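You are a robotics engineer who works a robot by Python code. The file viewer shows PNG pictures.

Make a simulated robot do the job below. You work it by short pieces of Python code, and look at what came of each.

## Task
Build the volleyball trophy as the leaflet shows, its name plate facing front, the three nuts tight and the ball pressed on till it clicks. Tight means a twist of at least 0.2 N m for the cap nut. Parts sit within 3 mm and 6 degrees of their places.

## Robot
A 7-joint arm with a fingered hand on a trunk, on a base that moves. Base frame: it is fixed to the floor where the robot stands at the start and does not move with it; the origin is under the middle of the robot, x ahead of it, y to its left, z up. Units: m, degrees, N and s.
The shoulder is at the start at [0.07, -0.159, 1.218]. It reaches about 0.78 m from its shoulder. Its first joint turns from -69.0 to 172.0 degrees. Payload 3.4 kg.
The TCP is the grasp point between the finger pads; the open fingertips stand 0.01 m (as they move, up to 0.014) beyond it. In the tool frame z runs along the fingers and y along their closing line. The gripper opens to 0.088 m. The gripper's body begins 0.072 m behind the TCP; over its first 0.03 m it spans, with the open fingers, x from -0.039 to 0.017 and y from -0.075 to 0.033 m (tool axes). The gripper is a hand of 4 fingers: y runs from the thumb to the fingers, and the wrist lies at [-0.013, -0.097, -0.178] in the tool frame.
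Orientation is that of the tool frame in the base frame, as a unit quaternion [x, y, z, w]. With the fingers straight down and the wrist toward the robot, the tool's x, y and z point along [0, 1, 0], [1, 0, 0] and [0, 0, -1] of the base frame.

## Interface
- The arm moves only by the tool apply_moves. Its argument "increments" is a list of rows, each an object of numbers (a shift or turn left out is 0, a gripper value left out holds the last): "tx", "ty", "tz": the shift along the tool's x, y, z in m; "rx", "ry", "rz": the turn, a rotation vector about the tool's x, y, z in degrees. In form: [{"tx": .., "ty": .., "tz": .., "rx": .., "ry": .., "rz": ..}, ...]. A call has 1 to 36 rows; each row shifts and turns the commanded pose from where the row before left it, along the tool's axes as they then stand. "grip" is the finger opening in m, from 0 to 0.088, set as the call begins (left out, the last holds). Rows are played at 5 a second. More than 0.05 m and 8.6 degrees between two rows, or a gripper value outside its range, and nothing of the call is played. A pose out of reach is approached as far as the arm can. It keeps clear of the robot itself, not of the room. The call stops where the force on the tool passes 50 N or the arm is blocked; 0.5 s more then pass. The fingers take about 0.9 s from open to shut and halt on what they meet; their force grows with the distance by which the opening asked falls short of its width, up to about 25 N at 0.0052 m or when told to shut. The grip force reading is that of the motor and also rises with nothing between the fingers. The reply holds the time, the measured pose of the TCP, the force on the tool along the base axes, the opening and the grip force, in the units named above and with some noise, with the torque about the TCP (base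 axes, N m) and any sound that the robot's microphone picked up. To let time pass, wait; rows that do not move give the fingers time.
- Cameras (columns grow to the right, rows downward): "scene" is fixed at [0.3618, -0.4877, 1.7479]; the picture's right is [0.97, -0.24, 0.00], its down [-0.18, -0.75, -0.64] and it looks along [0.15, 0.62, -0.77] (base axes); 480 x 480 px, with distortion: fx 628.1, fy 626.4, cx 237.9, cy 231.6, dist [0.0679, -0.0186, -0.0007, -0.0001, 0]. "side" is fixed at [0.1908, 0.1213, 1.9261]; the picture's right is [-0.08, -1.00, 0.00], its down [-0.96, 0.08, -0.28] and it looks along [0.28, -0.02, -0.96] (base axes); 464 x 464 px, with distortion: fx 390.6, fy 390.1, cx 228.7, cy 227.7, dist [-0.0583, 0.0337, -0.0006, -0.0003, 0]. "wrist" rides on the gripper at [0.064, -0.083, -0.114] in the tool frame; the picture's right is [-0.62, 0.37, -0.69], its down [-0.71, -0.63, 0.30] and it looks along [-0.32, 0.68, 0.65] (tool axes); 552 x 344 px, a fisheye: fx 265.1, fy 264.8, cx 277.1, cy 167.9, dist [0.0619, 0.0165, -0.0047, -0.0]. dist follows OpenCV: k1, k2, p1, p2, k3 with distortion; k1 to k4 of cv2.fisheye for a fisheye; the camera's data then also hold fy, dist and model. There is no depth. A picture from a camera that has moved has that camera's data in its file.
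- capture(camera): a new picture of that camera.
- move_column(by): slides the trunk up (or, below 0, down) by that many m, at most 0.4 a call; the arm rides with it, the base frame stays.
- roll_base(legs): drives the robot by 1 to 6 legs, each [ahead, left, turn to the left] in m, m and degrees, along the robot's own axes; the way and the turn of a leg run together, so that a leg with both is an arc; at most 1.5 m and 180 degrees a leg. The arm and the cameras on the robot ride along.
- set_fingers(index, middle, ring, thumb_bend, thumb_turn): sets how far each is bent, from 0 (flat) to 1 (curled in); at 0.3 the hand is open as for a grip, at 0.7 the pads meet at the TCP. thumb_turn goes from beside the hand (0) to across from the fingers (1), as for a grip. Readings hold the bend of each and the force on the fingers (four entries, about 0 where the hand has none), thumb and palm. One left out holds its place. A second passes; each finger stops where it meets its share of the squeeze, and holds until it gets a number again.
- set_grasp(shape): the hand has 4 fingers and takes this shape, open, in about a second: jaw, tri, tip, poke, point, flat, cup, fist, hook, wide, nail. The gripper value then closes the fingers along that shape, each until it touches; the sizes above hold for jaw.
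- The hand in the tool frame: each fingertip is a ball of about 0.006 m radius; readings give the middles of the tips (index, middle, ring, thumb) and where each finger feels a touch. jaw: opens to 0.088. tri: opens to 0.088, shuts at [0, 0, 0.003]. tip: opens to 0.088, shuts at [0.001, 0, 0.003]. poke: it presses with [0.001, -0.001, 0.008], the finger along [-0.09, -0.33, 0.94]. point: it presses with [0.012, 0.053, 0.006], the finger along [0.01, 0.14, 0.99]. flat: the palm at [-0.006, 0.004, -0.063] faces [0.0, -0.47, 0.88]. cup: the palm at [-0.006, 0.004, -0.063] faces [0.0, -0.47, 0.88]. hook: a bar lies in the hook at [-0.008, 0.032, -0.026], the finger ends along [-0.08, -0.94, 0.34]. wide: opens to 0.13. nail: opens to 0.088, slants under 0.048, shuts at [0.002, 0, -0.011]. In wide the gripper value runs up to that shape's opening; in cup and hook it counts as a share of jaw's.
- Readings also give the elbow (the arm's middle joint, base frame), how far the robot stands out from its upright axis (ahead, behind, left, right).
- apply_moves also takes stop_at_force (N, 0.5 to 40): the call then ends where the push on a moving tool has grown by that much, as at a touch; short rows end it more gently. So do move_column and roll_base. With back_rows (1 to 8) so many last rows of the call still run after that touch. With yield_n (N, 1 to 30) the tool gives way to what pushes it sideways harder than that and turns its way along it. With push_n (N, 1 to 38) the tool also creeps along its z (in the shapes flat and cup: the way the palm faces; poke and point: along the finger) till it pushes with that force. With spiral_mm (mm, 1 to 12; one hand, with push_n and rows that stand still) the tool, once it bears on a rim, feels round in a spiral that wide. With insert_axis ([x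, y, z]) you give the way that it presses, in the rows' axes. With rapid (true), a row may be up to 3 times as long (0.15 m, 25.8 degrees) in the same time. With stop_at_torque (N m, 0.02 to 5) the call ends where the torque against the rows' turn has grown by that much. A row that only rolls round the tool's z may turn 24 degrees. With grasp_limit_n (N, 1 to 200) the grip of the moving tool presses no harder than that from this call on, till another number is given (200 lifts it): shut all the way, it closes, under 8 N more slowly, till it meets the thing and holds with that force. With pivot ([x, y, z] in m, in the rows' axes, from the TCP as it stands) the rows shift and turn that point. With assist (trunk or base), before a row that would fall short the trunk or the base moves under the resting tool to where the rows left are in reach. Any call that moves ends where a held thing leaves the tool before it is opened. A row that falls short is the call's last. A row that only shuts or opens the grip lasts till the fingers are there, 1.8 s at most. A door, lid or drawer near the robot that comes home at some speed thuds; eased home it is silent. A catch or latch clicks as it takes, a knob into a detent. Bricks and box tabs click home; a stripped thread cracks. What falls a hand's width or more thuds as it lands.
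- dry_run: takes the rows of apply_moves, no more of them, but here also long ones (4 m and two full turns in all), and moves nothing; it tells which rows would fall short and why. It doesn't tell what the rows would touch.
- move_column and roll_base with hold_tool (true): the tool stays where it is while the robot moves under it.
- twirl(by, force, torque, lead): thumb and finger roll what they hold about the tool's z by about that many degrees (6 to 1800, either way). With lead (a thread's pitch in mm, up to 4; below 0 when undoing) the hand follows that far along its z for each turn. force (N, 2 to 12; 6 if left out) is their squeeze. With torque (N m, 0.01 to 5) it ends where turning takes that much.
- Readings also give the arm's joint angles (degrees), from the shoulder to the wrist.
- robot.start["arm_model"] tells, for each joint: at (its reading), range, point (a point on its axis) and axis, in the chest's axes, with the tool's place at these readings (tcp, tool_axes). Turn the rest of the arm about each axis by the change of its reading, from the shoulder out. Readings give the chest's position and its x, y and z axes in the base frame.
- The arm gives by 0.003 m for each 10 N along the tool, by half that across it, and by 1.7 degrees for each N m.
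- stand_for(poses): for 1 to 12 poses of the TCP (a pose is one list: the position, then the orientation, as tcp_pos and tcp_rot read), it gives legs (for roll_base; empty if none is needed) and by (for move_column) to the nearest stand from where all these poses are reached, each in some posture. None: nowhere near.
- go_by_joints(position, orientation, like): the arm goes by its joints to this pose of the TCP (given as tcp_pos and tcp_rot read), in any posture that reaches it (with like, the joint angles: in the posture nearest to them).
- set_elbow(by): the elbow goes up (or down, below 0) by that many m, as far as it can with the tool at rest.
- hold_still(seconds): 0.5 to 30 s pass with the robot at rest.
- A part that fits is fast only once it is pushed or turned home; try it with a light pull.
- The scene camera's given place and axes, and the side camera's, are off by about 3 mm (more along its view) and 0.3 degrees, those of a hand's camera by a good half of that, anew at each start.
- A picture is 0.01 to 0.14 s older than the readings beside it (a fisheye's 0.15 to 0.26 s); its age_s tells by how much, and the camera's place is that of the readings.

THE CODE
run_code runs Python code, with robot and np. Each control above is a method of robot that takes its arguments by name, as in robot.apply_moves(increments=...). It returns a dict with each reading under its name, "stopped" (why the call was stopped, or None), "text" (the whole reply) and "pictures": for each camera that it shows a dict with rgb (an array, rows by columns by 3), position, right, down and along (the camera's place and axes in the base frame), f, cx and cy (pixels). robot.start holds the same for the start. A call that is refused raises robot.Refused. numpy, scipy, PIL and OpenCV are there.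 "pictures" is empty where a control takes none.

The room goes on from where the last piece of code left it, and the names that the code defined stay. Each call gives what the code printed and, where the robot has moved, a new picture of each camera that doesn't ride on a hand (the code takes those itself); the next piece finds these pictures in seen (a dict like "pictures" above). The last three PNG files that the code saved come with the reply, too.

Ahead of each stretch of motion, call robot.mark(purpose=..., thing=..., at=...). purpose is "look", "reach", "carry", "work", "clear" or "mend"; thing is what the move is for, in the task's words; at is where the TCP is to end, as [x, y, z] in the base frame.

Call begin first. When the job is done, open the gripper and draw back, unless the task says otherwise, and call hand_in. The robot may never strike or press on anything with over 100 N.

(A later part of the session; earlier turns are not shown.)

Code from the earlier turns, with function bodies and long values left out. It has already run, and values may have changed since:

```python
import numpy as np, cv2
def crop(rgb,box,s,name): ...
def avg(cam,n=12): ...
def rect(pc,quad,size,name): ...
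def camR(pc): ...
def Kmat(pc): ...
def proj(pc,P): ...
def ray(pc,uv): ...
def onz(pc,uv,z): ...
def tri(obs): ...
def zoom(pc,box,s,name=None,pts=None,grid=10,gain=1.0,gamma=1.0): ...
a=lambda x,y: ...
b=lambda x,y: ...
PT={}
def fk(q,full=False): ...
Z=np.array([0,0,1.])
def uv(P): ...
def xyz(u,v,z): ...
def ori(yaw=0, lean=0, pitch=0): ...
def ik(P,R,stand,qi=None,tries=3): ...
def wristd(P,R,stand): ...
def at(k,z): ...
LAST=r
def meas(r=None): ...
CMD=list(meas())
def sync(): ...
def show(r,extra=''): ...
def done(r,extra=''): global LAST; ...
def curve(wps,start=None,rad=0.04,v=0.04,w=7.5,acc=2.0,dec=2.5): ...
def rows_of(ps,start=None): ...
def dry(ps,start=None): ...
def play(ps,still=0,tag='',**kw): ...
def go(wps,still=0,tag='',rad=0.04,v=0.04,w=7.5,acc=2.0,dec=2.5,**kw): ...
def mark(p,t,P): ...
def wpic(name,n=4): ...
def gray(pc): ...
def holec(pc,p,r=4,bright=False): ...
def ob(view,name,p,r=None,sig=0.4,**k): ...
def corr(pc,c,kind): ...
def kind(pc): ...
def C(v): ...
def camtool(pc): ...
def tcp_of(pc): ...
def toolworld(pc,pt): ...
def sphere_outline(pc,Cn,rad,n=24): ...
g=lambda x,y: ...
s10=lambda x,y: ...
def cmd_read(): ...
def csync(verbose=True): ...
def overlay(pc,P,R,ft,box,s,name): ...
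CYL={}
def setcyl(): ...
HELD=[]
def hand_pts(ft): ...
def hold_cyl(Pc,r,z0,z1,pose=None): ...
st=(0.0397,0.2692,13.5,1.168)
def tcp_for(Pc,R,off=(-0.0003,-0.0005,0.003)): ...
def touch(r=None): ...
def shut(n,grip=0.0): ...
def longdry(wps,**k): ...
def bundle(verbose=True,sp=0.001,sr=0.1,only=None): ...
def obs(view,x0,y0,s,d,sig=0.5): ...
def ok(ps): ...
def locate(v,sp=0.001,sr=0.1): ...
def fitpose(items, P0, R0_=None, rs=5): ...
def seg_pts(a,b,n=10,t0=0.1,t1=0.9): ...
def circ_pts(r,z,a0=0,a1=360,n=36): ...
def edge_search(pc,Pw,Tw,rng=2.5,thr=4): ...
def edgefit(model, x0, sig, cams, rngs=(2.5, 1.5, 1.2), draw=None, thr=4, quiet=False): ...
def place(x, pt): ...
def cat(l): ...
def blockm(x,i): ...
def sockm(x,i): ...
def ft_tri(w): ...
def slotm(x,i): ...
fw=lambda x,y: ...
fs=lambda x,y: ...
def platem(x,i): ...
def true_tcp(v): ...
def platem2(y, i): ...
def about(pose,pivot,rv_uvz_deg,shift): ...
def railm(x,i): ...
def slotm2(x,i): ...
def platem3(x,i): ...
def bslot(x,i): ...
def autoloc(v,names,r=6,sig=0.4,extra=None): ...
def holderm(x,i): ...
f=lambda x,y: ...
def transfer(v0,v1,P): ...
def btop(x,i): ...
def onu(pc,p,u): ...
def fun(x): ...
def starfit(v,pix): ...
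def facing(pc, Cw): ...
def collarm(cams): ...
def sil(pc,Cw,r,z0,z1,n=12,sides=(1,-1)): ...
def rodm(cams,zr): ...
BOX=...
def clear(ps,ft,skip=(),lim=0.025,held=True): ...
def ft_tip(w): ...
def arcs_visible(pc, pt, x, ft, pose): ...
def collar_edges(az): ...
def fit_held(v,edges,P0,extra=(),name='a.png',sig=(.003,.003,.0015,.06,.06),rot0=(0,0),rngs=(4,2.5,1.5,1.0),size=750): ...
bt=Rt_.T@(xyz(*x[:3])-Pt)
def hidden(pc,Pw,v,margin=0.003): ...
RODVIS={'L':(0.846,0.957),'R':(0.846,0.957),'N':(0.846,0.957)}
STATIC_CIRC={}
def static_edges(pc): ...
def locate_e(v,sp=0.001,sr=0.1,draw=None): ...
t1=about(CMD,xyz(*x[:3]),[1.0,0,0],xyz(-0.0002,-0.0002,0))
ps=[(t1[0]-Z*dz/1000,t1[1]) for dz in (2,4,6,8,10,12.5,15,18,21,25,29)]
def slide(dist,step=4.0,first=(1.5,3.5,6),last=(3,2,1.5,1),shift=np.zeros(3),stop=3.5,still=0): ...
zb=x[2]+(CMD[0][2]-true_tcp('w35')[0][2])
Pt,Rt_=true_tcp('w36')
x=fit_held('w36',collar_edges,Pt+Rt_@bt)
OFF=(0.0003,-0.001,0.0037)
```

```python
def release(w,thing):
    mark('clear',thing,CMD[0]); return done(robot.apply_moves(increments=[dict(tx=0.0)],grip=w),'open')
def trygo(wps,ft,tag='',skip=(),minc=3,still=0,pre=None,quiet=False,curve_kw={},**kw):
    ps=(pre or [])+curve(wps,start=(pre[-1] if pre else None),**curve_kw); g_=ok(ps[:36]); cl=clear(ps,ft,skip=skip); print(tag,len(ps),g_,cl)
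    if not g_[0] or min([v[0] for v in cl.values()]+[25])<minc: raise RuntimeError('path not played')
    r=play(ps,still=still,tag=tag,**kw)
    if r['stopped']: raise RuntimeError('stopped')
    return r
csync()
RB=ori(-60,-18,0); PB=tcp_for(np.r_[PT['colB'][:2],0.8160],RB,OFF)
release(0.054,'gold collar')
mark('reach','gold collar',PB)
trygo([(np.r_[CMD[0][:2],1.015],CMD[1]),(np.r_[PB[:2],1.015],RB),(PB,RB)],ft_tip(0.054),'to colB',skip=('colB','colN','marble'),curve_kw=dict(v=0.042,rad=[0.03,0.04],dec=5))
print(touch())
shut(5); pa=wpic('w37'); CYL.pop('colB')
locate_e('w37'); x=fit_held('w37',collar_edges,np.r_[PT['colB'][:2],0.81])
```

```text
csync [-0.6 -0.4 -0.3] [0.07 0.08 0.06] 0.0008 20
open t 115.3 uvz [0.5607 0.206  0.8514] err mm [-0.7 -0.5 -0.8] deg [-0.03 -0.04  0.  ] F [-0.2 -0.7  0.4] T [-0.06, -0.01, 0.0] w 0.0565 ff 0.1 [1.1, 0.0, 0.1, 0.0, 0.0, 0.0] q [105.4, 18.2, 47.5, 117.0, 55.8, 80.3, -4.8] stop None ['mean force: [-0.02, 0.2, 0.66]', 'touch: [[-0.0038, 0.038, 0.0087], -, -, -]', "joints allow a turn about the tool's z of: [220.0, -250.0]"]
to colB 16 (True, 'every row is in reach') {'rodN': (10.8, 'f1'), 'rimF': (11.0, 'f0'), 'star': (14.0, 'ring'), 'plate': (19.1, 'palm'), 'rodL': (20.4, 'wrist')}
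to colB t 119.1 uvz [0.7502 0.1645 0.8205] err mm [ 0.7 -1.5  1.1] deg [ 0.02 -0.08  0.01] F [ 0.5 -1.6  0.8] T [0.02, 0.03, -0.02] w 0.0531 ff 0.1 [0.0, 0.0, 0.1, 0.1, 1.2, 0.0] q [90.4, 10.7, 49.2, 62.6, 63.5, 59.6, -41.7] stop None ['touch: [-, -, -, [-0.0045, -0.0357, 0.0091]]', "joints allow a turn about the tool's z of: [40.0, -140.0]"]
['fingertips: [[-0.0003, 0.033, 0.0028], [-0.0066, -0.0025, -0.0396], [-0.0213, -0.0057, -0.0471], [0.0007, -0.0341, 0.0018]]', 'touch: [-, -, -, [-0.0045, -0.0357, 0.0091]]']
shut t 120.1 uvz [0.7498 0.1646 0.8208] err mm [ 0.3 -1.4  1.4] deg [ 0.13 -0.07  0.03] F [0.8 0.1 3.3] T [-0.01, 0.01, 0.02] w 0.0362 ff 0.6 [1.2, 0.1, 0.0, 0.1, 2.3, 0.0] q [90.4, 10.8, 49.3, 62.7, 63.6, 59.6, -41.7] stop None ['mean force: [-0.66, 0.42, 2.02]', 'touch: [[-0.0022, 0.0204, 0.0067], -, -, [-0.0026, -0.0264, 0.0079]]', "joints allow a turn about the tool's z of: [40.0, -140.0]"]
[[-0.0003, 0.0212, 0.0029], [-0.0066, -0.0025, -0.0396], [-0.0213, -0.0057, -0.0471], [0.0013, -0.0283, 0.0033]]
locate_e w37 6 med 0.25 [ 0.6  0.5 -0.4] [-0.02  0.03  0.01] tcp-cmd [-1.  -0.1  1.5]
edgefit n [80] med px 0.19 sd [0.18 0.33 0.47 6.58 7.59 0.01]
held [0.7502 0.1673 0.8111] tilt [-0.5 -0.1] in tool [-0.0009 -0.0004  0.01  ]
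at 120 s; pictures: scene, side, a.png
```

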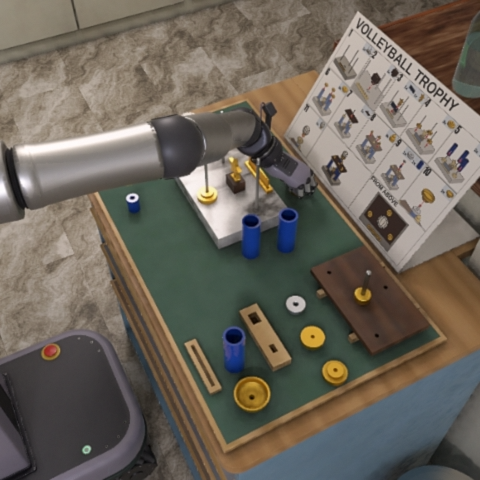

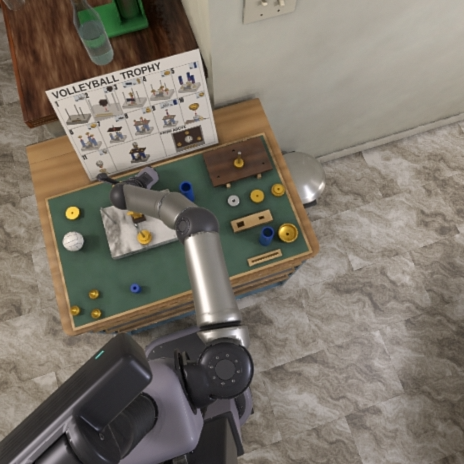

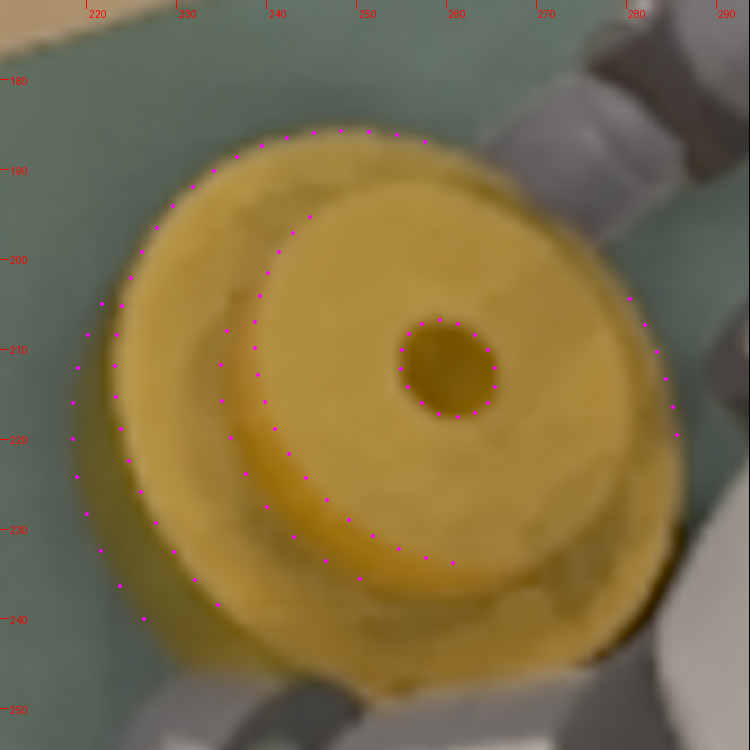

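```python
play([(CMD[0]+Z*0.0015,CMD[1])],still=3); print(touch())
if LAST['finger_force']<2.4: raise RuntimeError('weak grip')
pa=wpic('w38'); x=fit_held('w38',collar_edges,np.r_[PT['colB'][:2],0.8105])
def held_disc(v,x,r=0.018,h=0.004):
    Pt,Rt_=true_tcp(v); bt=Rt_.T@(xyz(*x[:3])-Pt)
    HELD[:]=[(bt+Rt_.T@np.array([r*np.cos(t),r*np.sin(t),h]),0.004) for t in np.linspace(0,6.28,16)]; return bt
bt=held_disc('w38',x)
RL=ori(-118,-18,0); pre=np.r_[PT['rodL'][:2],0.980]-RL@bt
mark('carry','gold collar',pre-Z*0.137)
lift=curve([(CMD[0]+Z*0.012,RB)],v=0.008,acc=1.5,dec=0.01)
trygo([(np.r_[CMD[0][:2],1.005],RB),(pre+Z*0.02,RL),(pre,RL)],ft_tip(0.038),'to rodL',skip=('marble',),pre=lift,still=2,curve_kw=dict(v=0.035,rad=[0.04,0.012],acc=2,dec=3))
print(touch())
def measure_on(v,edges,bt,rod,**k):
    pc=wpic(v); locate_e(v,draw='b.png'); Pt,Rt_=true_tcp(v); x=fit_held(v,edges,Pt+Rt_@bt,**k); e=x[:2]-uv(PT[rod])[:2]; print('offset mm',np.round(e*1000,2)); return x,e
x,e=measure_on('w39',collar_edges,bt,'rodL')
```

```text
t 121.1 uvz [0.7491 0.1647 0.8213] err mm [-0.4 -1.3  0.4] deg [-0.    0.03  0.02] F [-0.6  0.6  0.6] T [-0.03, 0.0, 0.01] w 0.0311 ff 3.1 [2.7, 0.0, 0.1, 0.0, 2.7, 0.0] q [90.6, 10.7, 49.3, 62.8, 63.6, 59.8, -41.7] stop None ['mean force: [0.05, 0.05, 0.12]', 'touch: [[0.0006, 0.0159, 0.0038], -, -, [-0.0002, -0.0209, 0.0027]]', "joints allow a turn about the tool's z of: [40.0, -150.0]"]
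['fingertips: [[0.0001, 0.0203, 0.0041], [-0.0072, -0.003, -0.0452], [-0.021, -0.0052, -0.0515], [0.0, -0.0261, 0.0023]]', 'touch: [[0.0006, 0.0159, 0.0038], -, -, [-0.0002, -0.0209, 0.0027]]']
edgefit n [78] med px 0.13 sd [0.16 0.3  0.45 5.58 6.65 0.01]
held [0.7498 0.1683 0.812 ] tilt [1.  1.2] in tool [-0.0008 -0.002   0.0099]
to rodL 18 (True, 'every row is in reach') {'rimF': (12.9, 'held'), 'rodL': (13.5, 'held'), 'star': (15.7, 'ring'), 'plate': (22.0, 'palm')}
to rodL t 125.4 uvz [0.6307 0.279  0.9884] err mm [ 0.2 -0.7 -1.2] deg [-0.05 -0.07 -0.04] F [-0.6  0.5 -0.6] T [0.02, 0.02, -0.01] w 0.0301 ff 3.1 [3.1, 0.0, 0.0, 0.0, 3.1, 0.0] q [106.7, -12.9, 56.3, 51.9, 107.1, 108.8, -2.0] stop None ['mean force: [0.19, -0.04, 0.1]', 'touch: [[-0.0005, 0.0155, 0.0037], -, -, [-0.0003, -0.0207, 0.0024]]', "joints allow a turn about the tool's z of: [200.0, -230.0]"]
['fingertips: [[0.0001, 0.0203, 0.0041], [-0.0072, -0.003, -0.0452], [-0.0211, -0.0058, -0.0511], [0.0008, -0.0256, 0.0024]]', 'touch: [[-0.0005, 0.0155, 0.0037], -, -, [-0.0003, -0.0207, 0.0024]]']
locate_e w39 148 med 0.2 [-0.1 -1.   1. ] [0.   0.36 0.1 ] tcp-cmd [ 0.1 -1.  -1.4]
edgefit n [80] med px 0.2 sd [0.18 0.3  0.49 6.89 6.29 0.01]
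held [0.6338 0.2798 0.9782] tilt [0.7 0.7] in tool [-0.0008 -0.0026  0.0103]
offset mm [ 0.39 -0.59]
at 125 s; pictures: scene, side, b.png, a.png
```

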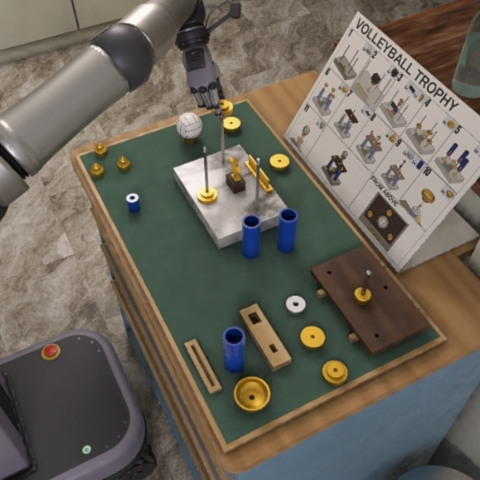

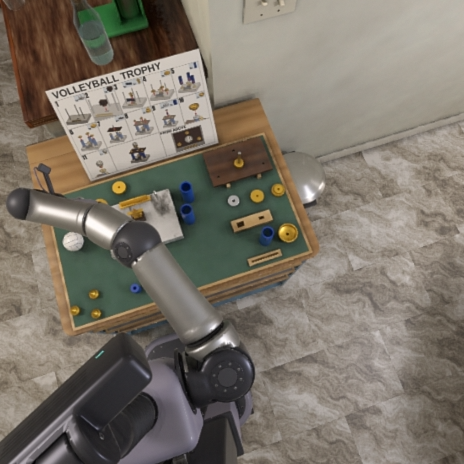

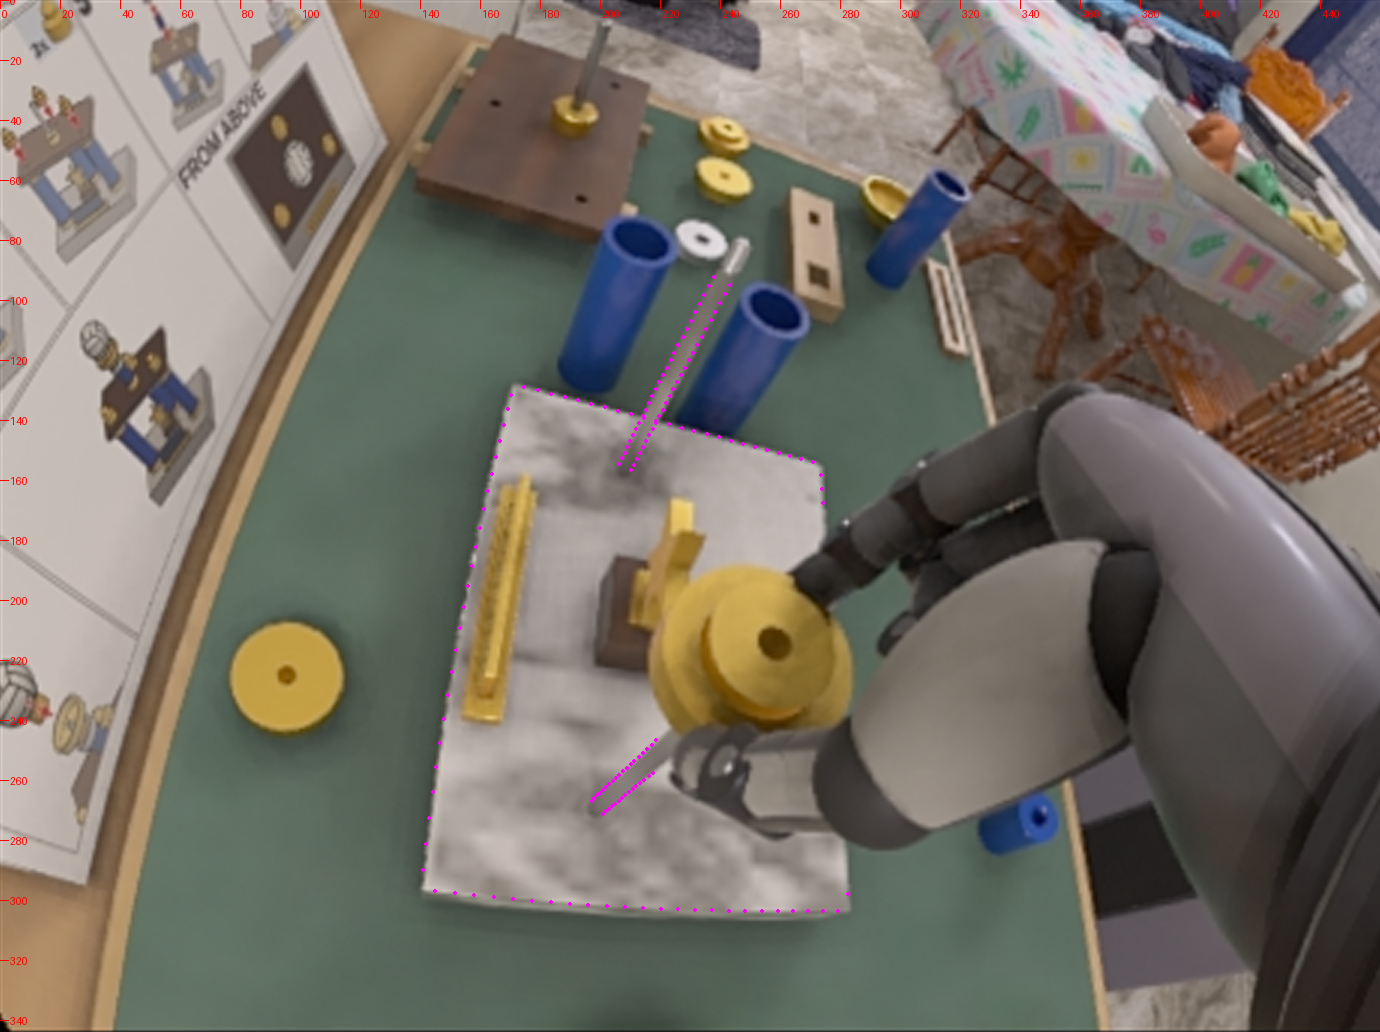

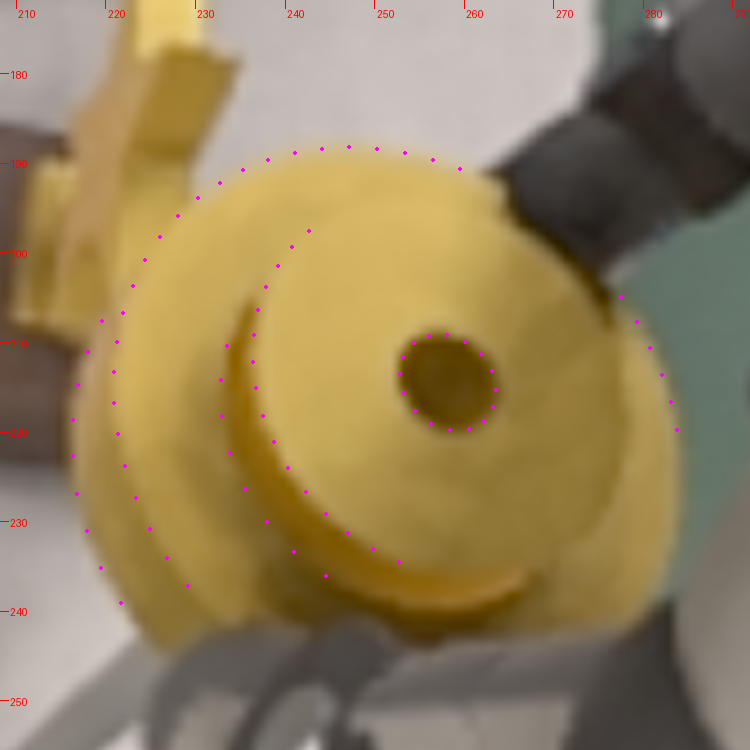

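```python
def slide_ps(dist,entry=20,step=4.6,shift=np.zeros(3),rot=None,piv=None):
    zs=list(np.arange(2.5,entry+0.1,2.5)); last=(3,2,1.2); end=dist*1000-sum(last)
    if end>zs[-1]+1:
        n=max(1,int(np.ceil((end-zs[-1])/step))); zs+=list(np.linspace(zs[-1],end,n+1)[1:]); zs+=list(end+np.cumsum(last))
    else: zs=list(np.linspace(0,dist*1000,int(np.ceil(dist*1000/2.3))+1)[1:])
    t=about(CMD,piv,rot,shift) if rot is not None else (CMD[0]+shift,CMD[1])
    return [(t[0]-Z*z/1000,t[1]) for z in zs]
csync()
zb=x[2]+(CMD[0][2]-true_tcp('w39')[0][2])
ps=slide_ps(zb-0.8422,entry=17.5,step=4.9,shift=xyz(-0.0003,0.0004,0),rot=[-0.5,-0.5,0],piv=xyz(*x[:3])); print(len(ps),ok(ps))
if ok(ps)[0]:
    r=play(ps,stop_at_force=3.5); print(touch())
    x,e=measure_on('w40',collar_edges,bt,'rodL')
```

```text
csync [ 0.3 -0.2 -0.6] [ 0.06 -0.03 -0.03] 0.001 20
34 (True, 'every row is in reach')
 t 132.5 uvz [0.6309 0.2796 0.8518] err mm [ 0.6 -0.4 -0.4] deg [0.09 0.06 0.08] F [-0.1 -0.6  0.6] T [0.04, -0.01, 0.0] w 0.0316 ff 3.2 [3.0, 0.0, 0.1, 0.1, 4.8, 0.0] q [88.0, -18.6, 48.9, 39.6, 100.7, 99.0, -1.0] stop None ['touch: [[-0.0002, 0.0161, 0.0039], -, -, [-0.002, -0.0236, 0.0042]]', "joints allow a turn about the tool's z of: [150.0, -330.0]"]
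['fingertips: [[0.0004, 0.0198, 0.0033], [-0.0072, -0.003, -0.0452], [-0.0211, -0.0058, -0.0511], [-0.0001, -0.0258, 0.003]]', 'touch: [[-0.0002, 0.0161, 0.0039], -, -, [-0.002, -0.0236, 0.0042]]']
locate_e w40 149 med 0.2 [ 0.9 -1.  -1. ] [ 0.07  0.28 -0.07] tcp-cmd [ 0.1 -1.   1.4]
edgefit n [74] med px 0.12 sd [0.21 0.32 0.51 7.21 6.62 0.01]
held [0.6339 0.2803 0.8436] tilt [-0.   0.3] in tool [-0.0008 -0.0028  0.0102]
offset mm [ 0.53 -0.1 ]
at 133 s; pictures: scene, side, b.png, a.png
```

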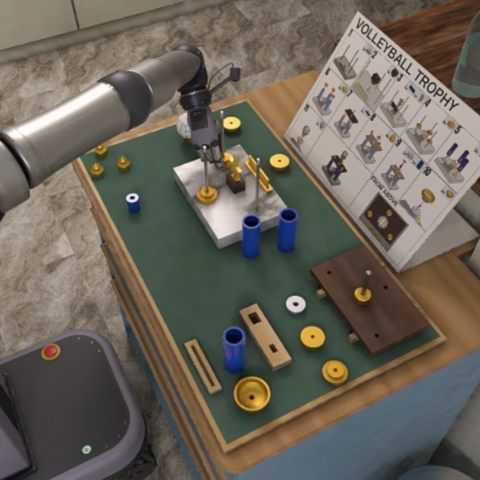

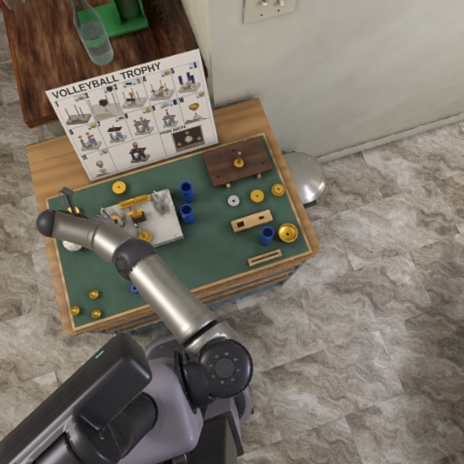

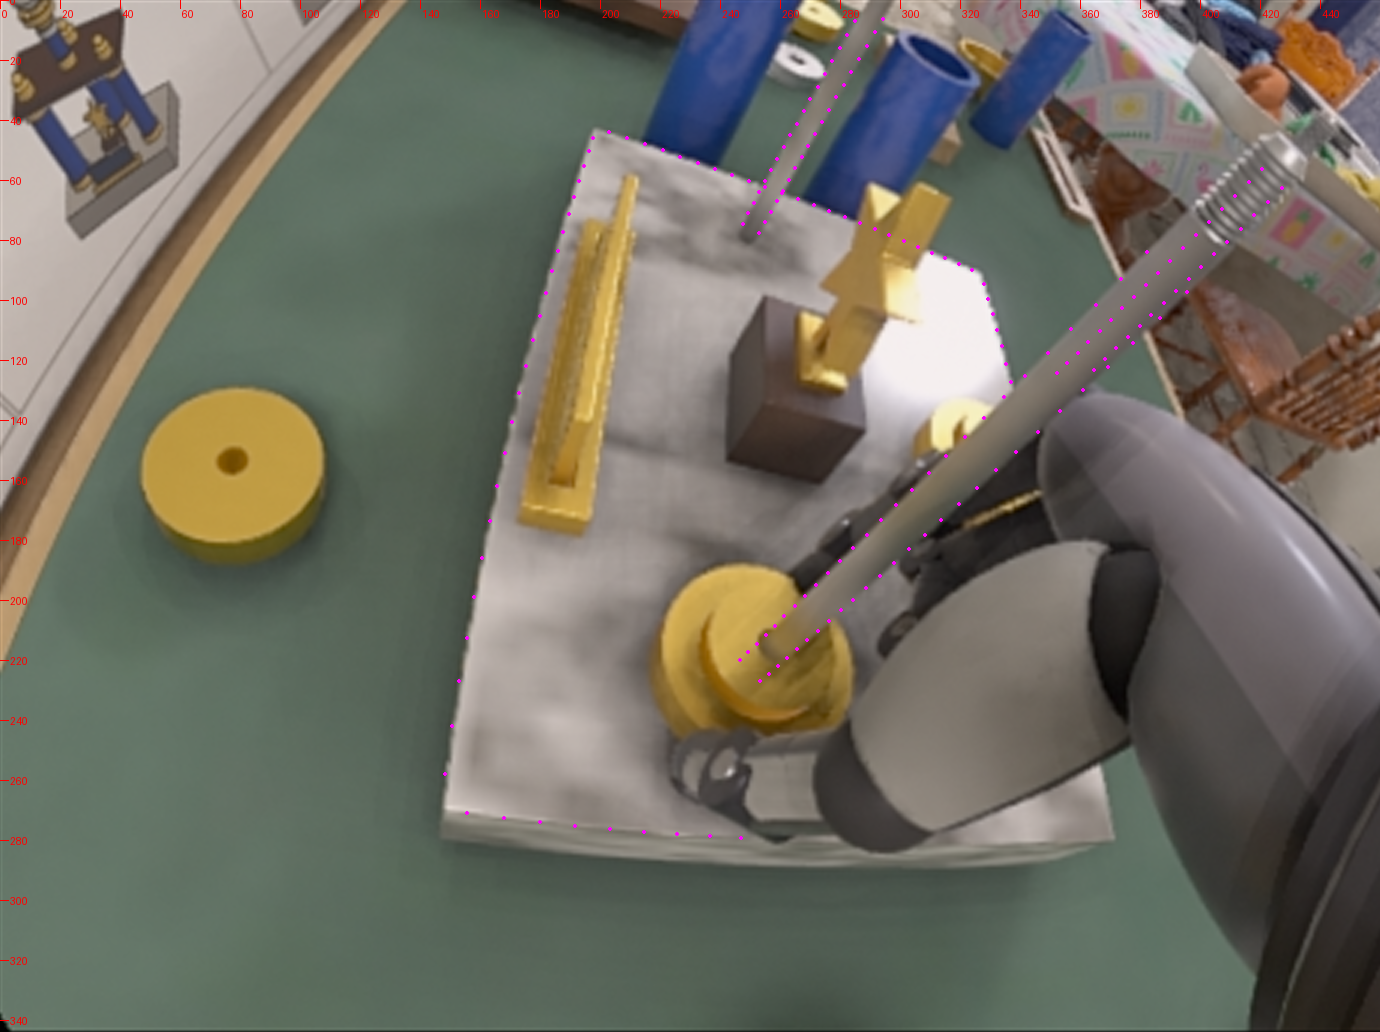

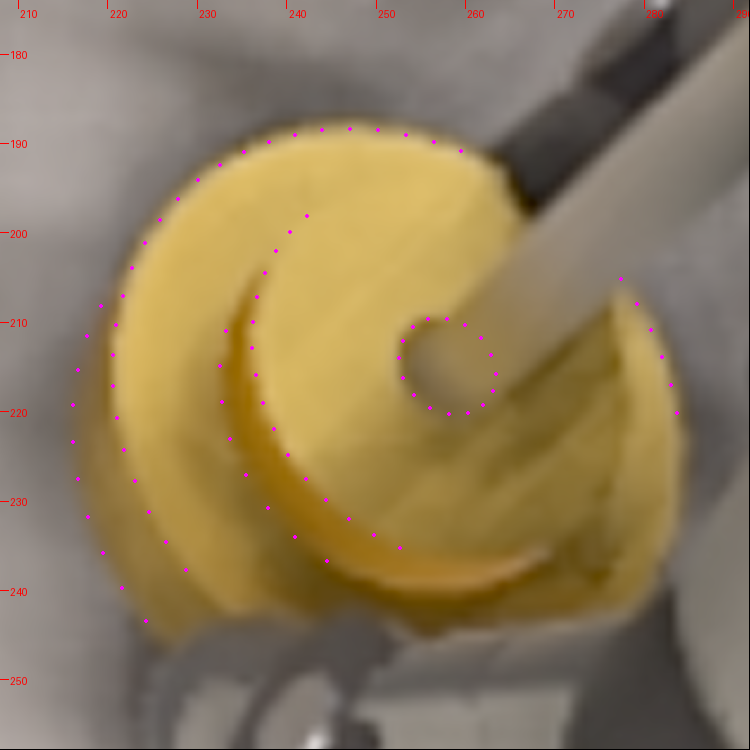

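```python
import inspect
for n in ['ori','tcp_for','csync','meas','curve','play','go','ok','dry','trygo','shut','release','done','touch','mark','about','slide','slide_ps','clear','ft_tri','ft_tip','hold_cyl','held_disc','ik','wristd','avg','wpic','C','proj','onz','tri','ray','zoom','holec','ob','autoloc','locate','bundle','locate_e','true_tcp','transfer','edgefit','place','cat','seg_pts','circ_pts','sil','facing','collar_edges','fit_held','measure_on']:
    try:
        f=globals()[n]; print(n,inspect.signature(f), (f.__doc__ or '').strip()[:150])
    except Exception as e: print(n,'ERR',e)
print(CYL.keys()); print(BOX.keys()); print(HELD); print(RODVIS); print(STATIC_CIRC)
print(uv(CMD[0]),CMD[0])
print({k:np.round(np.r_[uv(p)[:2],p[2]],4).tolist() for k,p in PT.items()})
```

```text
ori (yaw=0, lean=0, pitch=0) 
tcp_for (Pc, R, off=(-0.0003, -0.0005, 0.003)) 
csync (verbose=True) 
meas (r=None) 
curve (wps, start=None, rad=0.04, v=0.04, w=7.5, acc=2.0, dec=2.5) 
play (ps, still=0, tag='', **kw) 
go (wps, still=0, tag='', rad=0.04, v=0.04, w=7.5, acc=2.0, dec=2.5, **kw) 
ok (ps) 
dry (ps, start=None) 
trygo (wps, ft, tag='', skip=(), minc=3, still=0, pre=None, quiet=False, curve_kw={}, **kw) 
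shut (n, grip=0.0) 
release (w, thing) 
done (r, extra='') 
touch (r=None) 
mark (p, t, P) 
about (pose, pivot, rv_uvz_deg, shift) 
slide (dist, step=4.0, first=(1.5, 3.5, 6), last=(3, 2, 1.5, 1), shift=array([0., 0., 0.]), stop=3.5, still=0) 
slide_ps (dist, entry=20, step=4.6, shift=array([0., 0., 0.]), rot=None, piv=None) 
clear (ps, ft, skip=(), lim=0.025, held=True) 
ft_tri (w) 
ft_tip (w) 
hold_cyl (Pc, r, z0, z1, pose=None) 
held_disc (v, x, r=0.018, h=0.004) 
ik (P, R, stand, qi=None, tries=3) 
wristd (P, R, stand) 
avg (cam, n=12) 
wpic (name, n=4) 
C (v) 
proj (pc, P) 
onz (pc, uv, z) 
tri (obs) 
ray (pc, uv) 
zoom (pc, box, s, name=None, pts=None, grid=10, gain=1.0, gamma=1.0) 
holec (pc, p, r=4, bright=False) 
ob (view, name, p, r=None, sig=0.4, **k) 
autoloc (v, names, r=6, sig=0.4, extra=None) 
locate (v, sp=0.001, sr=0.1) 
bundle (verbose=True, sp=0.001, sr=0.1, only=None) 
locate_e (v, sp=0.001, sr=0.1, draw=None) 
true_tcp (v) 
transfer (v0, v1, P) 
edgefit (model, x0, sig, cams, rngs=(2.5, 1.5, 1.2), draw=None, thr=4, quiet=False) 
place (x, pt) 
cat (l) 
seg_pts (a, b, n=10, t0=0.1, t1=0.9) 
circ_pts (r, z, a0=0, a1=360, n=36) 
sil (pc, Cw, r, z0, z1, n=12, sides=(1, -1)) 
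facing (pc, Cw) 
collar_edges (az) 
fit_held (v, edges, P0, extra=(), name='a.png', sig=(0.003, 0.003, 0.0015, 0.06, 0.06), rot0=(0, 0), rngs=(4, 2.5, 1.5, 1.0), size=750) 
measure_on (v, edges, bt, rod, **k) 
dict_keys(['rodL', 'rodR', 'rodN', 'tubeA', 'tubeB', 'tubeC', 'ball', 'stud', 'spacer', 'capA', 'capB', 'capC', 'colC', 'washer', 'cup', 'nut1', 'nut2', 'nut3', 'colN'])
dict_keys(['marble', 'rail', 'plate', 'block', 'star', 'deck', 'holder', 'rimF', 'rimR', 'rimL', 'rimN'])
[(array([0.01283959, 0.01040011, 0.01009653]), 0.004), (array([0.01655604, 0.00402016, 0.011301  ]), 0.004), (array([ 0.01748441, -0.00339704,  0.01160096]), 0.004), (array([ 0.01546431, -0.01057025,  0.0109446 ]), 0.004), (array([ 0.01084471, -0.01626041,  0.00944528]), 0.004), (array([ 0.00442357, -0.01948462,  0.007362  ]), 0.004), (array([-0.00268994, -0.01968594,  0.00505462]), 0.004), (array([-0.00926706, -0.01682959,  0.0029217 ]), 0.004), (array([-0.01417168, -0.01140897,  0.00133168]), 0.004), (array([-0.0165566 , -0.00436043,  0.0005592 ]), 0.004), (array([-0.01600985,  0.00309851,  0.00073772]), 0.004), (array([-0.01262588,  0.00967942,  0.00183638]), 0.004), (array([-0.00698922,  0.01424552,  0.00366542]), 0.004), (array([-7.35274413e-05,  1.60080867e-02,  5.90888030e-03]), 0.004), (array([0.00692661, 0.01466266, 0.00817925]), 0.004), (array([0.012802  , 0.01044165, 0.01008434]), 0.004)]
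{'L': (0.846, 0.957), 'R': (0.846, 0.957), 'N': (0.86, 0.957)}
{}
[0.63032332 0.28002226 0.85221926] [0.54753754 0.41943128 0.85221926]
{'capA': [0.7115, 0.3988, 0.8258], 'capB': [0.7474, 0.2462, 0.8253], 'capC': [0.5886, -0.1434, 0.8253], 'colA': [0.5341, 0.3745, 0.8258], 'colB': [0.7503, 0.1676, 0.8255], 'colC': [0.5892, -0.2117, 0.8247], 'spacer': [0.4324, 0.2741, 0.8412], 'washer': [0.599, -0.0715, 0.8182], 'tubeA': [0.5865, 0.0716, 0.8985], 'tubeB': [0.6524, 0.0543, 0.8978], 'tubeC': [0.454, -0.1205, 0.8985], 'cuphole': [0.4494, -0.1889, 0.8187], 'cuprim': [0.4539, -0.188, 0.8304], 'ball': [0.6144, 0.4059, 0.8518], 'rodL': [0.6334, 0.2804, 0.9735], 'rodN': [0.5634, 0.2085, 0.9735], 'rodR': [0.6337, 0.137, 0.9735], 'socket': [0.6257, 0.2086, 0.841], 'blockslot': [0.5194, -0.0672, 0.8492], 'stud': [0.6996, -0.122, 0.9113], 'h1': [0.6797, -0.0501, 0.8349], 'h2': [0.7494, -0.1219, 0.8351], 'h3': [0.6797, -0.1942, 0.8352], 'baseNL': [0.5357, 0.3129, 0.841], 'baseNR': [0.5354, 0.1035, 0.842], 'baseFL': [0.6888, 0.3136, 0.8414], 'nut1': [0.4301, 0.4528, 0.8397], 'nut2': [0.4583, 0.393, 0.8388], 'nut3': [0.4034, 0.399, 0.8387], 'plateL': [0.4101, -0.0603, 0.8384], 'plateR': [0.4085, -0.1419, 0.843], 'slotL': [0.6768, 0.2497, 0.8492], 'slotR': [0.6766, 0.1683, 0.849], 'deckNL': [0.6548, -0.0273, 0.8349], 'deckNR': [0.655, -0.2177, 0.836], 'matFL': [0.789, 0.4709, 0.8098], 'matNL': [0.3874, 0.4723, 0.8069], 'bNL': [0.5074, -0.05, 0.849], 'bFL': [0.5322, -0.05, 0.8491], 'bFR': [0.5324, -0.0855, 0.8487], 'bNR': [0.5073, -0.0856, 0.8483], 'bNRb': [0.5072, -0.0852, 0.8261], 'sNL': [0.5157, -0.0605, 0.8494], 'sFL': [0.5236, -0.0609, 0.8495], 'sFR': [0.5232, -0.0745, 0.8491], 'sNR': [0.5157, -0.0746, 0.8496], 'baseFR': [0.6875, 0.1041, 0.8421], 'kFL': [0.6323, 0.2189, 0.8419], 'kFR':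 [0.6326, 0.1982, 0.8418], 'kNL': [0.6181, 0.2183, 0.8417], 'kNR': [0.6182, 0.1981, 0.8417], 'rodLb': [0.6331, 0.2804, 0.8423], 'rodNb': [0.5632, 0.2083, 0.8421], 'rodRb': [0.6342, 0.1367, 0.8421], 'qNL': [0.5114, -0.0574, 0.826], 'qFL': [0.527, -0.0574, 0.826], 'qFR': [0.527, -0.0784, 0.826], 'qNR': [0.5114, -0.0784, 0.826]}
at 133 s; pictures: none, as the robot has not moved
```

```python
r=release(0.054,'gold collar')
HELD.clear()
CYL['colL']=(PT['rodL'],0.02,0.842,0.858); RODVIS['L']=(0.86,0.957)
print(CYL['colN'], CYL['colC'], CYL['capC'])
print(BOX)
print(OFF)
```

```text
open t 134.1 uvz [0.6309 0.2802 0.8524] err mm [0.6 0.1 0.2] deg [0.14 0.17 0.08] F [0.1 0.1 0.7] T [-0.01, 0.0, 0.01] w 0.054 ff 0.0 [0.2, 0.1, 0.1, 0.0, 0.5, 0.0] q [87.8, -18.7, 48.9, 39.5, 100.7, 99.0, -1.1] stop None ['mean force: [0.02, -0.24, 1.55]', 'touch: [-, -, -, [-0.0042, -0.0372, 0.0085]]', "joints allow a turn about the tool's z of: [150.0, -330.0]"]
(array([0.49915985, 0.33426225, 0.9735    ]), 0.02, 0.842, 0.858) (array([ 0.62218675, -0.06805354,  0.8242932 ]), 0.02, 0.81, 0.8255) (array([ 0.60562203, -0.00185958,  0.82495025]), 0.02, 0.81, 0.8255)
{'marble': (0.535, 0.688, 0.103, 0.313, 0.8, 0.842), 'rail': (0.668, 0.684, 0.162, 0.255, 0.84, 0.85), 'plate': (0.674, 0.678, 0.168, 0.249, 0.84, 0.872), 'block': (0.612, 0.639, 0.19, 0.226, 0.84, 0.865), 'star': (0.621, 0.63, 0.185, 0.232, 0.86, 0.919), 'deck': (0.655, 0.785, -0.218, -0.027, 0.81, 0.834), 'holder': (0.502, 0.538, -0.155, -0.045, 0.8, 0.826), 'rimF': (0.785, 0.797, -0.25, 0.48, 0.8, 0.815), 'rimR': (0.37, 0.795, -0.245, -0.233, 0.8, 0.815), 'rimL': (0.37, 0.795, 0.466, 0.478, 0.8, 0.815), 'rimN': (0.372, 0.384, -0.25, 0.48, 0.8, 0.815)}
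(0.0003, -0.001, 0.0037)
at 134 s; pictures: scene, side
```

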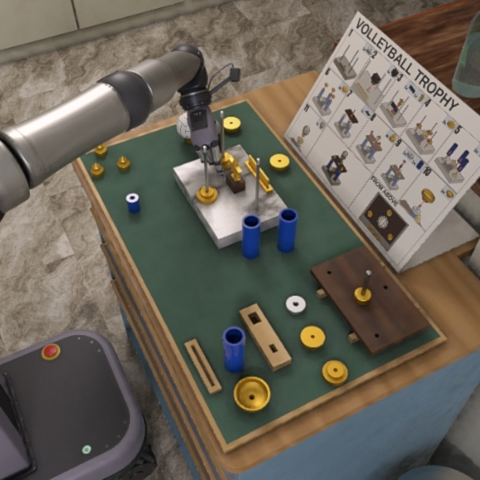

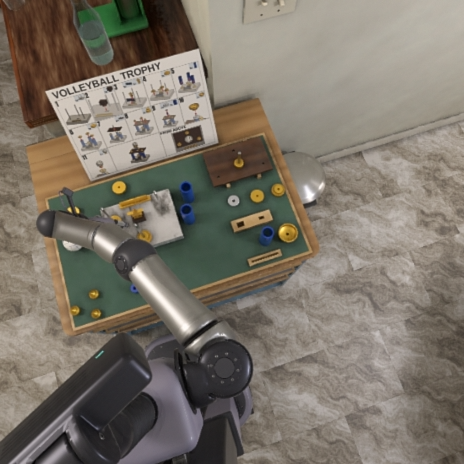

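```python
P0=CMD[0].copy(); RL=CMD[1]
RC=ori(-10,-19,0)
cC=xyz(0.5892,-0.2117,0.8172)
Pg=tcp_for(cC,RC,OFF); print(uv(Pg))
wps=[(P0+[0,0,0.163],RL),(xyz(0.60,0.10,1.04),ori(-70,-18,0)),(xyz(0.585,-0.16,0.96),ori(-18,-19,0)),(Pg+[0,0,0.07],RC),(Pg+[0,0,0.03],RC)]
ps=curve(wps)
print(len(ps),ok(ps)); print(clear(ps,ft_tip(0.054)))
print(wristd(Pg,RC,st))
```

```text
[ 0.58992637 -0.2133393   0.82060075]
23 (False, 'would fall short: row 21, 22 (row 21: joint 1, 7 at its end (1 is at the shoulder); short by 0.028 m and 4.0 degrees; another posture of the arm reach')
{'colL': (5.5, 'thumb'), 'star': (9.6, 'f0'), 'rodL': (10.1, 'f1'), 'marble': (10.4, 'thumb'), 'block': (13.7, 'f0'), 'colC': (19.1, 'thumb')}
0.5107810131602017
at 134 s; pictures: scene, side
```

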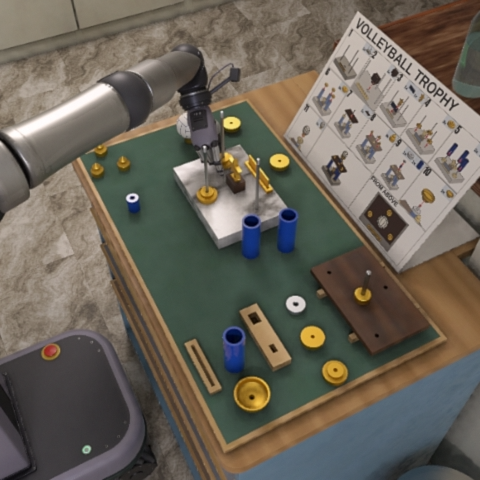

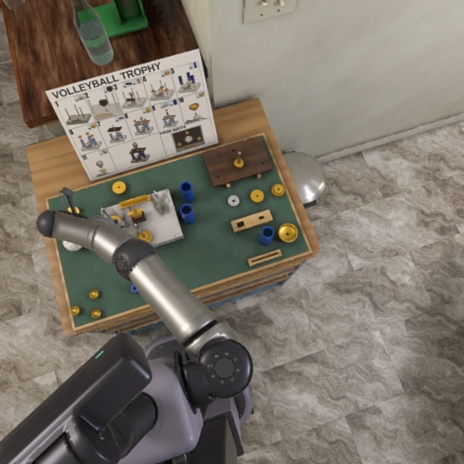

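```python
print(dry(ps))
print(robot.start['arm_model'])
for yaw in (-10,-20,-30,0,10):
  for lean in (-19,):
    RC=ori(yaw,lean,0); Pg=tcp_for(cC,RC,OFF)
    for mid in ((0.60,0.10,1.04,-70),(0.62,0.10,1.02,-60),(0.58,0.10,1.02,-80)):
        wps=[(P0+[0,0,0.163],RL),(xyz(*mid[:3]),ori(mid[3],-18,0)),(xyz(0.59,-0.16,0.96),ori(yaw-8,-19,0)),(Pg+[0,0,0.07],RC),(Pg,RC)]
        ps=curve(wps); print(yaw,mid,len(ps),ok(ps))
```

```text
dry 23 would fall short: row 21, 22 (row 21: joint 1, 7 at its end (1 is at the shoulder); short by 0.028 m and 4.0 degrees; another posture of the arm reaches the last pose; with assist the robot looks for a place from which the rows are in reach)
fingertips at the last pose, as now bent (base frame): [[0.657, -0.067, 0.848], [0.622, -0.09, 0.886], [0.62, -0.106, 0.888], [0.589, -0.072, 0.849]]
would fall short: row 21, 22 (row 21: joint 1, 7 at its end (1 is at the shoulder); short by 0.028 m and 4.0 degrees; another posture of the arm reaches the last pose; with assist the robot looks for a place from which the rows are in reach)
fingertips at the last pose, as now bent (base frame): [[0.657, -0.067, 0.848], [0.622, -0.09, 0.886], [0.62, -0.106, 0.888], [0.589, -0.072, 0.849]]
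{'at': [138.74, 27.3, -9.52, 88.82, 19.11, -12.28, -47.26], 'range': [[-66.0, 170.0], [-23.0, 147.0], [-147.0, 147.0], [2.0, 144.0], [-164.0, 164.0], [-115.0, 115.0], [-172.0, 172.0]], 'point': [[0.0691, -0.0904, 0.0005], [0.0691, -0.1571, 0.0006], [0.1183, -0.1955, 0.0567], [0.2527, -0.2893, 0.1675], [0.3348, -0.317, 0.1223], [0.4747, -0.3483, -0.0154], [0.5078, -0.3484, -0.0593]], 'axis': [[0.0, -1.0, 0.0014], [0.7522, -0.0009, -0.6589], [0.5855, -0.4577, 0.6691], [0.4225, 0.8767, 0.23], [0.7038, -0.1574, -0.6927], [-0.5862, -0.6795, -0.4412], [0.6024, -0.0015, -0.7982]], 'slides': [False, False, False, False, False, False, False], 'tcp': [0.5717, -0.3361, -0.1932], 'tool_axes': [[0.0, 1.0, -0.0019], [1.0, 0.0, 0.0008], [0.0008, -0.0019, -1.0]]}
-10 (0.6, 0.1, 1.04, -70) 23 (False, 'would fall short: row 20, 21, 22 (row 20: joint 1, 7 at its end (1 is at the shoulder); short by 0.027 m and 2.0 degrees; another posture of the arm r')
-10 (0.62, 0.1, 1.02, -60) 24 (False, 'would fall short: row 21, 22, 23 (row 21: joint 1, 7 at its end (1 is at the shoulder); short by 0.02 m and 3.0 degrees; another posture of the arm re')
-10 (0.58, 0.1, 1.02, -80) 23 (True, 'every row is in reach')
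-20 (0.6, 0.1, 1.04, -70) 23 (False, 'would fall short: row 21 (row 21: joint 7 at its end (1 is at the shoulder); short by 0.006 m and 0.0 degrees; another posture of the arm reaches the ')
-20 (0.62, 0.1, 1.02, -60) 24 (False, 'would fall short: row 22 (row 22: joint 7 at its end (1 is at the shoulder); short by 0.006 m and 0.0 degrees; another posture of the arm reaches the ')
-20 (0.58, 0.1, 1.02, -80) 22 (True, 'every row is in reach')
-30 (0.6, 0.1, 1.04, -70) 23 (True, 'every row is in reach')
-30 (0.62, 0.1, 1.02, -60) 24 (True, 'every row is in reach')
-30 (0.58, 0.1, 1.02, -80) 22 (True, 'every row is in reach')
0 (0.6, 0.1, 1.04, -70) 25 (False, 'would fall short: row 21, 22, 23 (row 21: joint 7 at its end (1 is at the shoulder); short by 0.035 m and 4.0 degrees; another posture of the arm reac')
0 (0.62, 0.1, 1.02, -60) 25 (False, 'would fall short: row 21, 22, 23, 25 (row 21: joint 7 at its end (1 is at the shoulder); short by 0.038 m and 4.0 degrees; another posture of the arm ')
0 (0.58, 0.1, 1.02, -80) 25 (True, 'every row is in reach')
10 (0.6, 0.1, 1.04, -70) 26 (False, 'would fall short: row 21, 22, 23, 24 (row 21: joint 1, 7 at its end (1 is at the shoulder); short by 0.023 m and 5.0 degrees; another posture of the a')
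10 (0.62, 0.1, 1.02, -60) 26 (False, 'would fall short: row 21, 22, 23, 24 (row 21: joint 1, 7 at its end (1 is at the shoulder); short by 0.025 m and 5.0 degrees; another posture of the a')
10 (0.58, 0.1, 1.02, -80) 26 (False, 'would fall short: row 21, 22, 23, 24 (row 21: joint 1, 7 at its end (1 is at the shoulder); short by 0.02 m and 5.0 degrees; another posture of the ar')
at 134 s; pictures: scene, side
```

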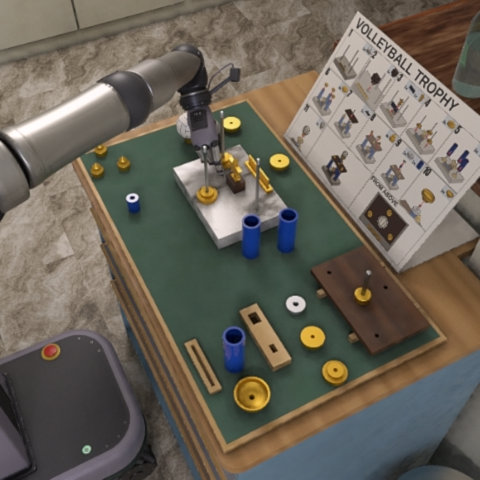

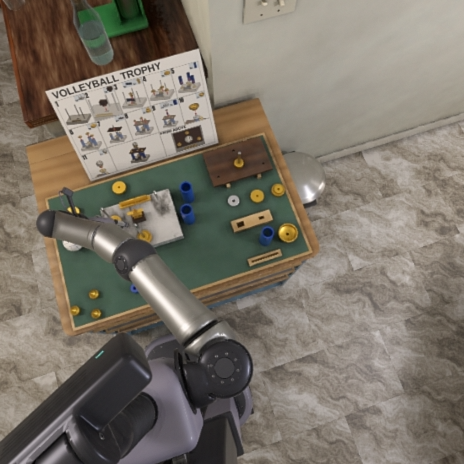

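```python
def coarse(ps,n=34):
    idx=sorted(set(np.round(np.linspace(0,len(ps)-1,min(n,len(ps)))).astype(int)))
    return [ps[i] for i in idx]
RC=ori(-12,-19,0); Pg=tcp_for(cC,RC,OFF)
wA=[(P0+[0,0,0.163],RL),(xyz(0.58,0.10,1.02),ori(-80,-18,0)),(xyz(0.59,-0.16,0.96),ori(-20,-19,0)),(Pg+[0,0,0.07],RC),(Pg,RC)]
psA=curve(wA); print(len(psA),ok(psA),clear(psA,ft_tip(0.054),skip=('colC',)))
for yr in (20,10,0,-10):
    RR=ori(yr,-19,0)
    Pr=tcp_for(xyz(0.6337,0.137,0.987),RR,OFF); Pe=tcp_for(xyz(0.6337,0.137,0.849),RR,OFF)
    wB=[(Pg+[0,0,0.10],RC),(xyz(0.61,-0.05,1.0),ori((yr-12)/2,-19,0)),(Pr+[0,0,0.02],RR),(Pr,RR),(Pe,RR)]
    psB=curve(wB,start=(Pg,RC))
    print(yr,len(psB),ok(coarse(psA+psB,35)),clear(psB[-8:],ft_tip(0.054),skip=('colC',)))
```

```text
23 (True, 'every row is in reach') {'colL': (5.5, 'thumb'), 'rimR': (8.7, 'f0'), 'star': (9.6, 'f0'), 'rodL': (10.1, 'f1'), 'marble': (10.6, 'thumb'), 'block': (13.7, 'f0'), 'deck': (19.1, 'f0')}
20 18 (True, 'every row is in reach') {'marble': (0.9, 'f0'), 'rail': (6.8, 'f0'), 'rodR': (9.0, 'f1'), 'plate': (12.4, 'f0'), 'tubeB': (15.4, 'palm'), 'tubeA': (17.2, 'thumb')}
10 18 (True, 'every row is in reach') {'marble': (0.9, 'f0'), 'rodR': (9.0, 'f1'), 'tubeB': (12.1, 'palm'), 'rail': (12.3, 'f0'), 'tubeA': (19.1, 'thumb'), 'plate': (19.2, 'f0')}
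0 18 (True, 'every row is in reach') {'marble': (0.9, 'f0'), 'tubeB': (8.4, 'palm'), 'rodR': (9.0, 'f1'), 'rail': (18.2, 'f0'), 'tubeA': (22.1, 'thumb'), 'plate': (24.8, 'f0')}
-10 18 (True, 'every row is in reach') {'marble': (0.9, 'f0'), 'tubeB': (7.5, 'palm'), 'rodR': (9.0, 'f1'), 'rodN': (17.3, 'cam'), 'tubeA': (19.0, 'palm'), 'rail': (24.2, 'f0')}
at 134 s; pictures: scene, side
```

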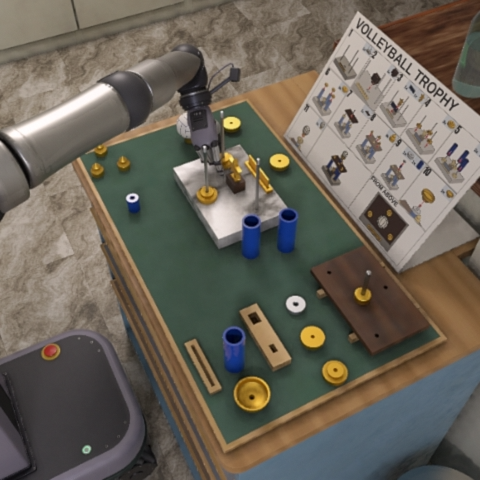

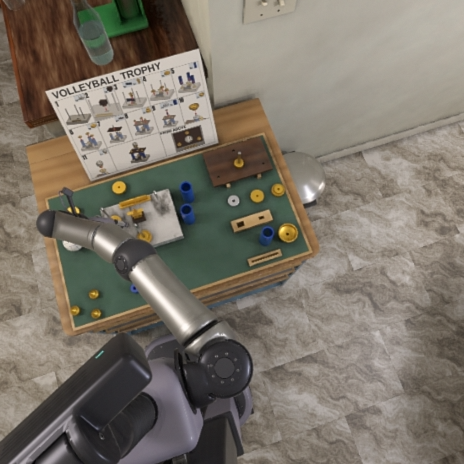

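```python
mark('reach','gold collar',Pg)
wps=[(P0+[0,0,0.163],RL),(xyz(0.58,0.10,1.02),ori(-80,-18,0)),(xyz(0.59,-0.16,0.96),ori(-20,-19,0)),(Pg+[0,0,0.07],RC),(Pg+[0,0,0.025],RC)]
r=trygo(wps,ft_tip(0.054),'to colC',skip=(),minc=3,still=2)
v=wpic('w41')
pc=C('w41')
pts=[PT['colC'],PT['capC']]
print(proj(pc,PT['colC']),proj(pc,PT['capC']))
zoom(pc,(0,0,552,344),2,'a.png',pts=pts,grid=50)
```

```text
to colC 23 (True, 'every row is in reach') {'colL': (5.5, 'thumb'), 'star': (9.6, 'f0'), 'rodL': (10.1, 'f1'), 'marble': (10.3, 'thumb'), 'block': (13.7, 'f0'), 'colC': (14.9, 'thumb'), 'rimR': (25.0, 'f0')}
to colC t 140.5 uvz [ 0.5897 -0.2124  0.8459] err mm [-0.2  0.9  0.3] deg [0.17 0.12 0.01] F [-0.4 -0.6  0.1] T [0.0, 0.01, -0.05] w 0.0522 ff 0.1 [0.0, 0.0, 0.0, 0.1, 0.0, 0.0] q [119.3, 49.8, -15.6, 72.6, 63.7, -32.6, -88.2] stop None ['mean force: [-0.08, -0.19, -0.13]', "joints allow a turn about the tool's z of: [130.0, -50.0]"]
[[244.69046106 227.84038606]] [[144.76425039 183.10728601]]
at 140 s; pictures: scene, side, a.png
```

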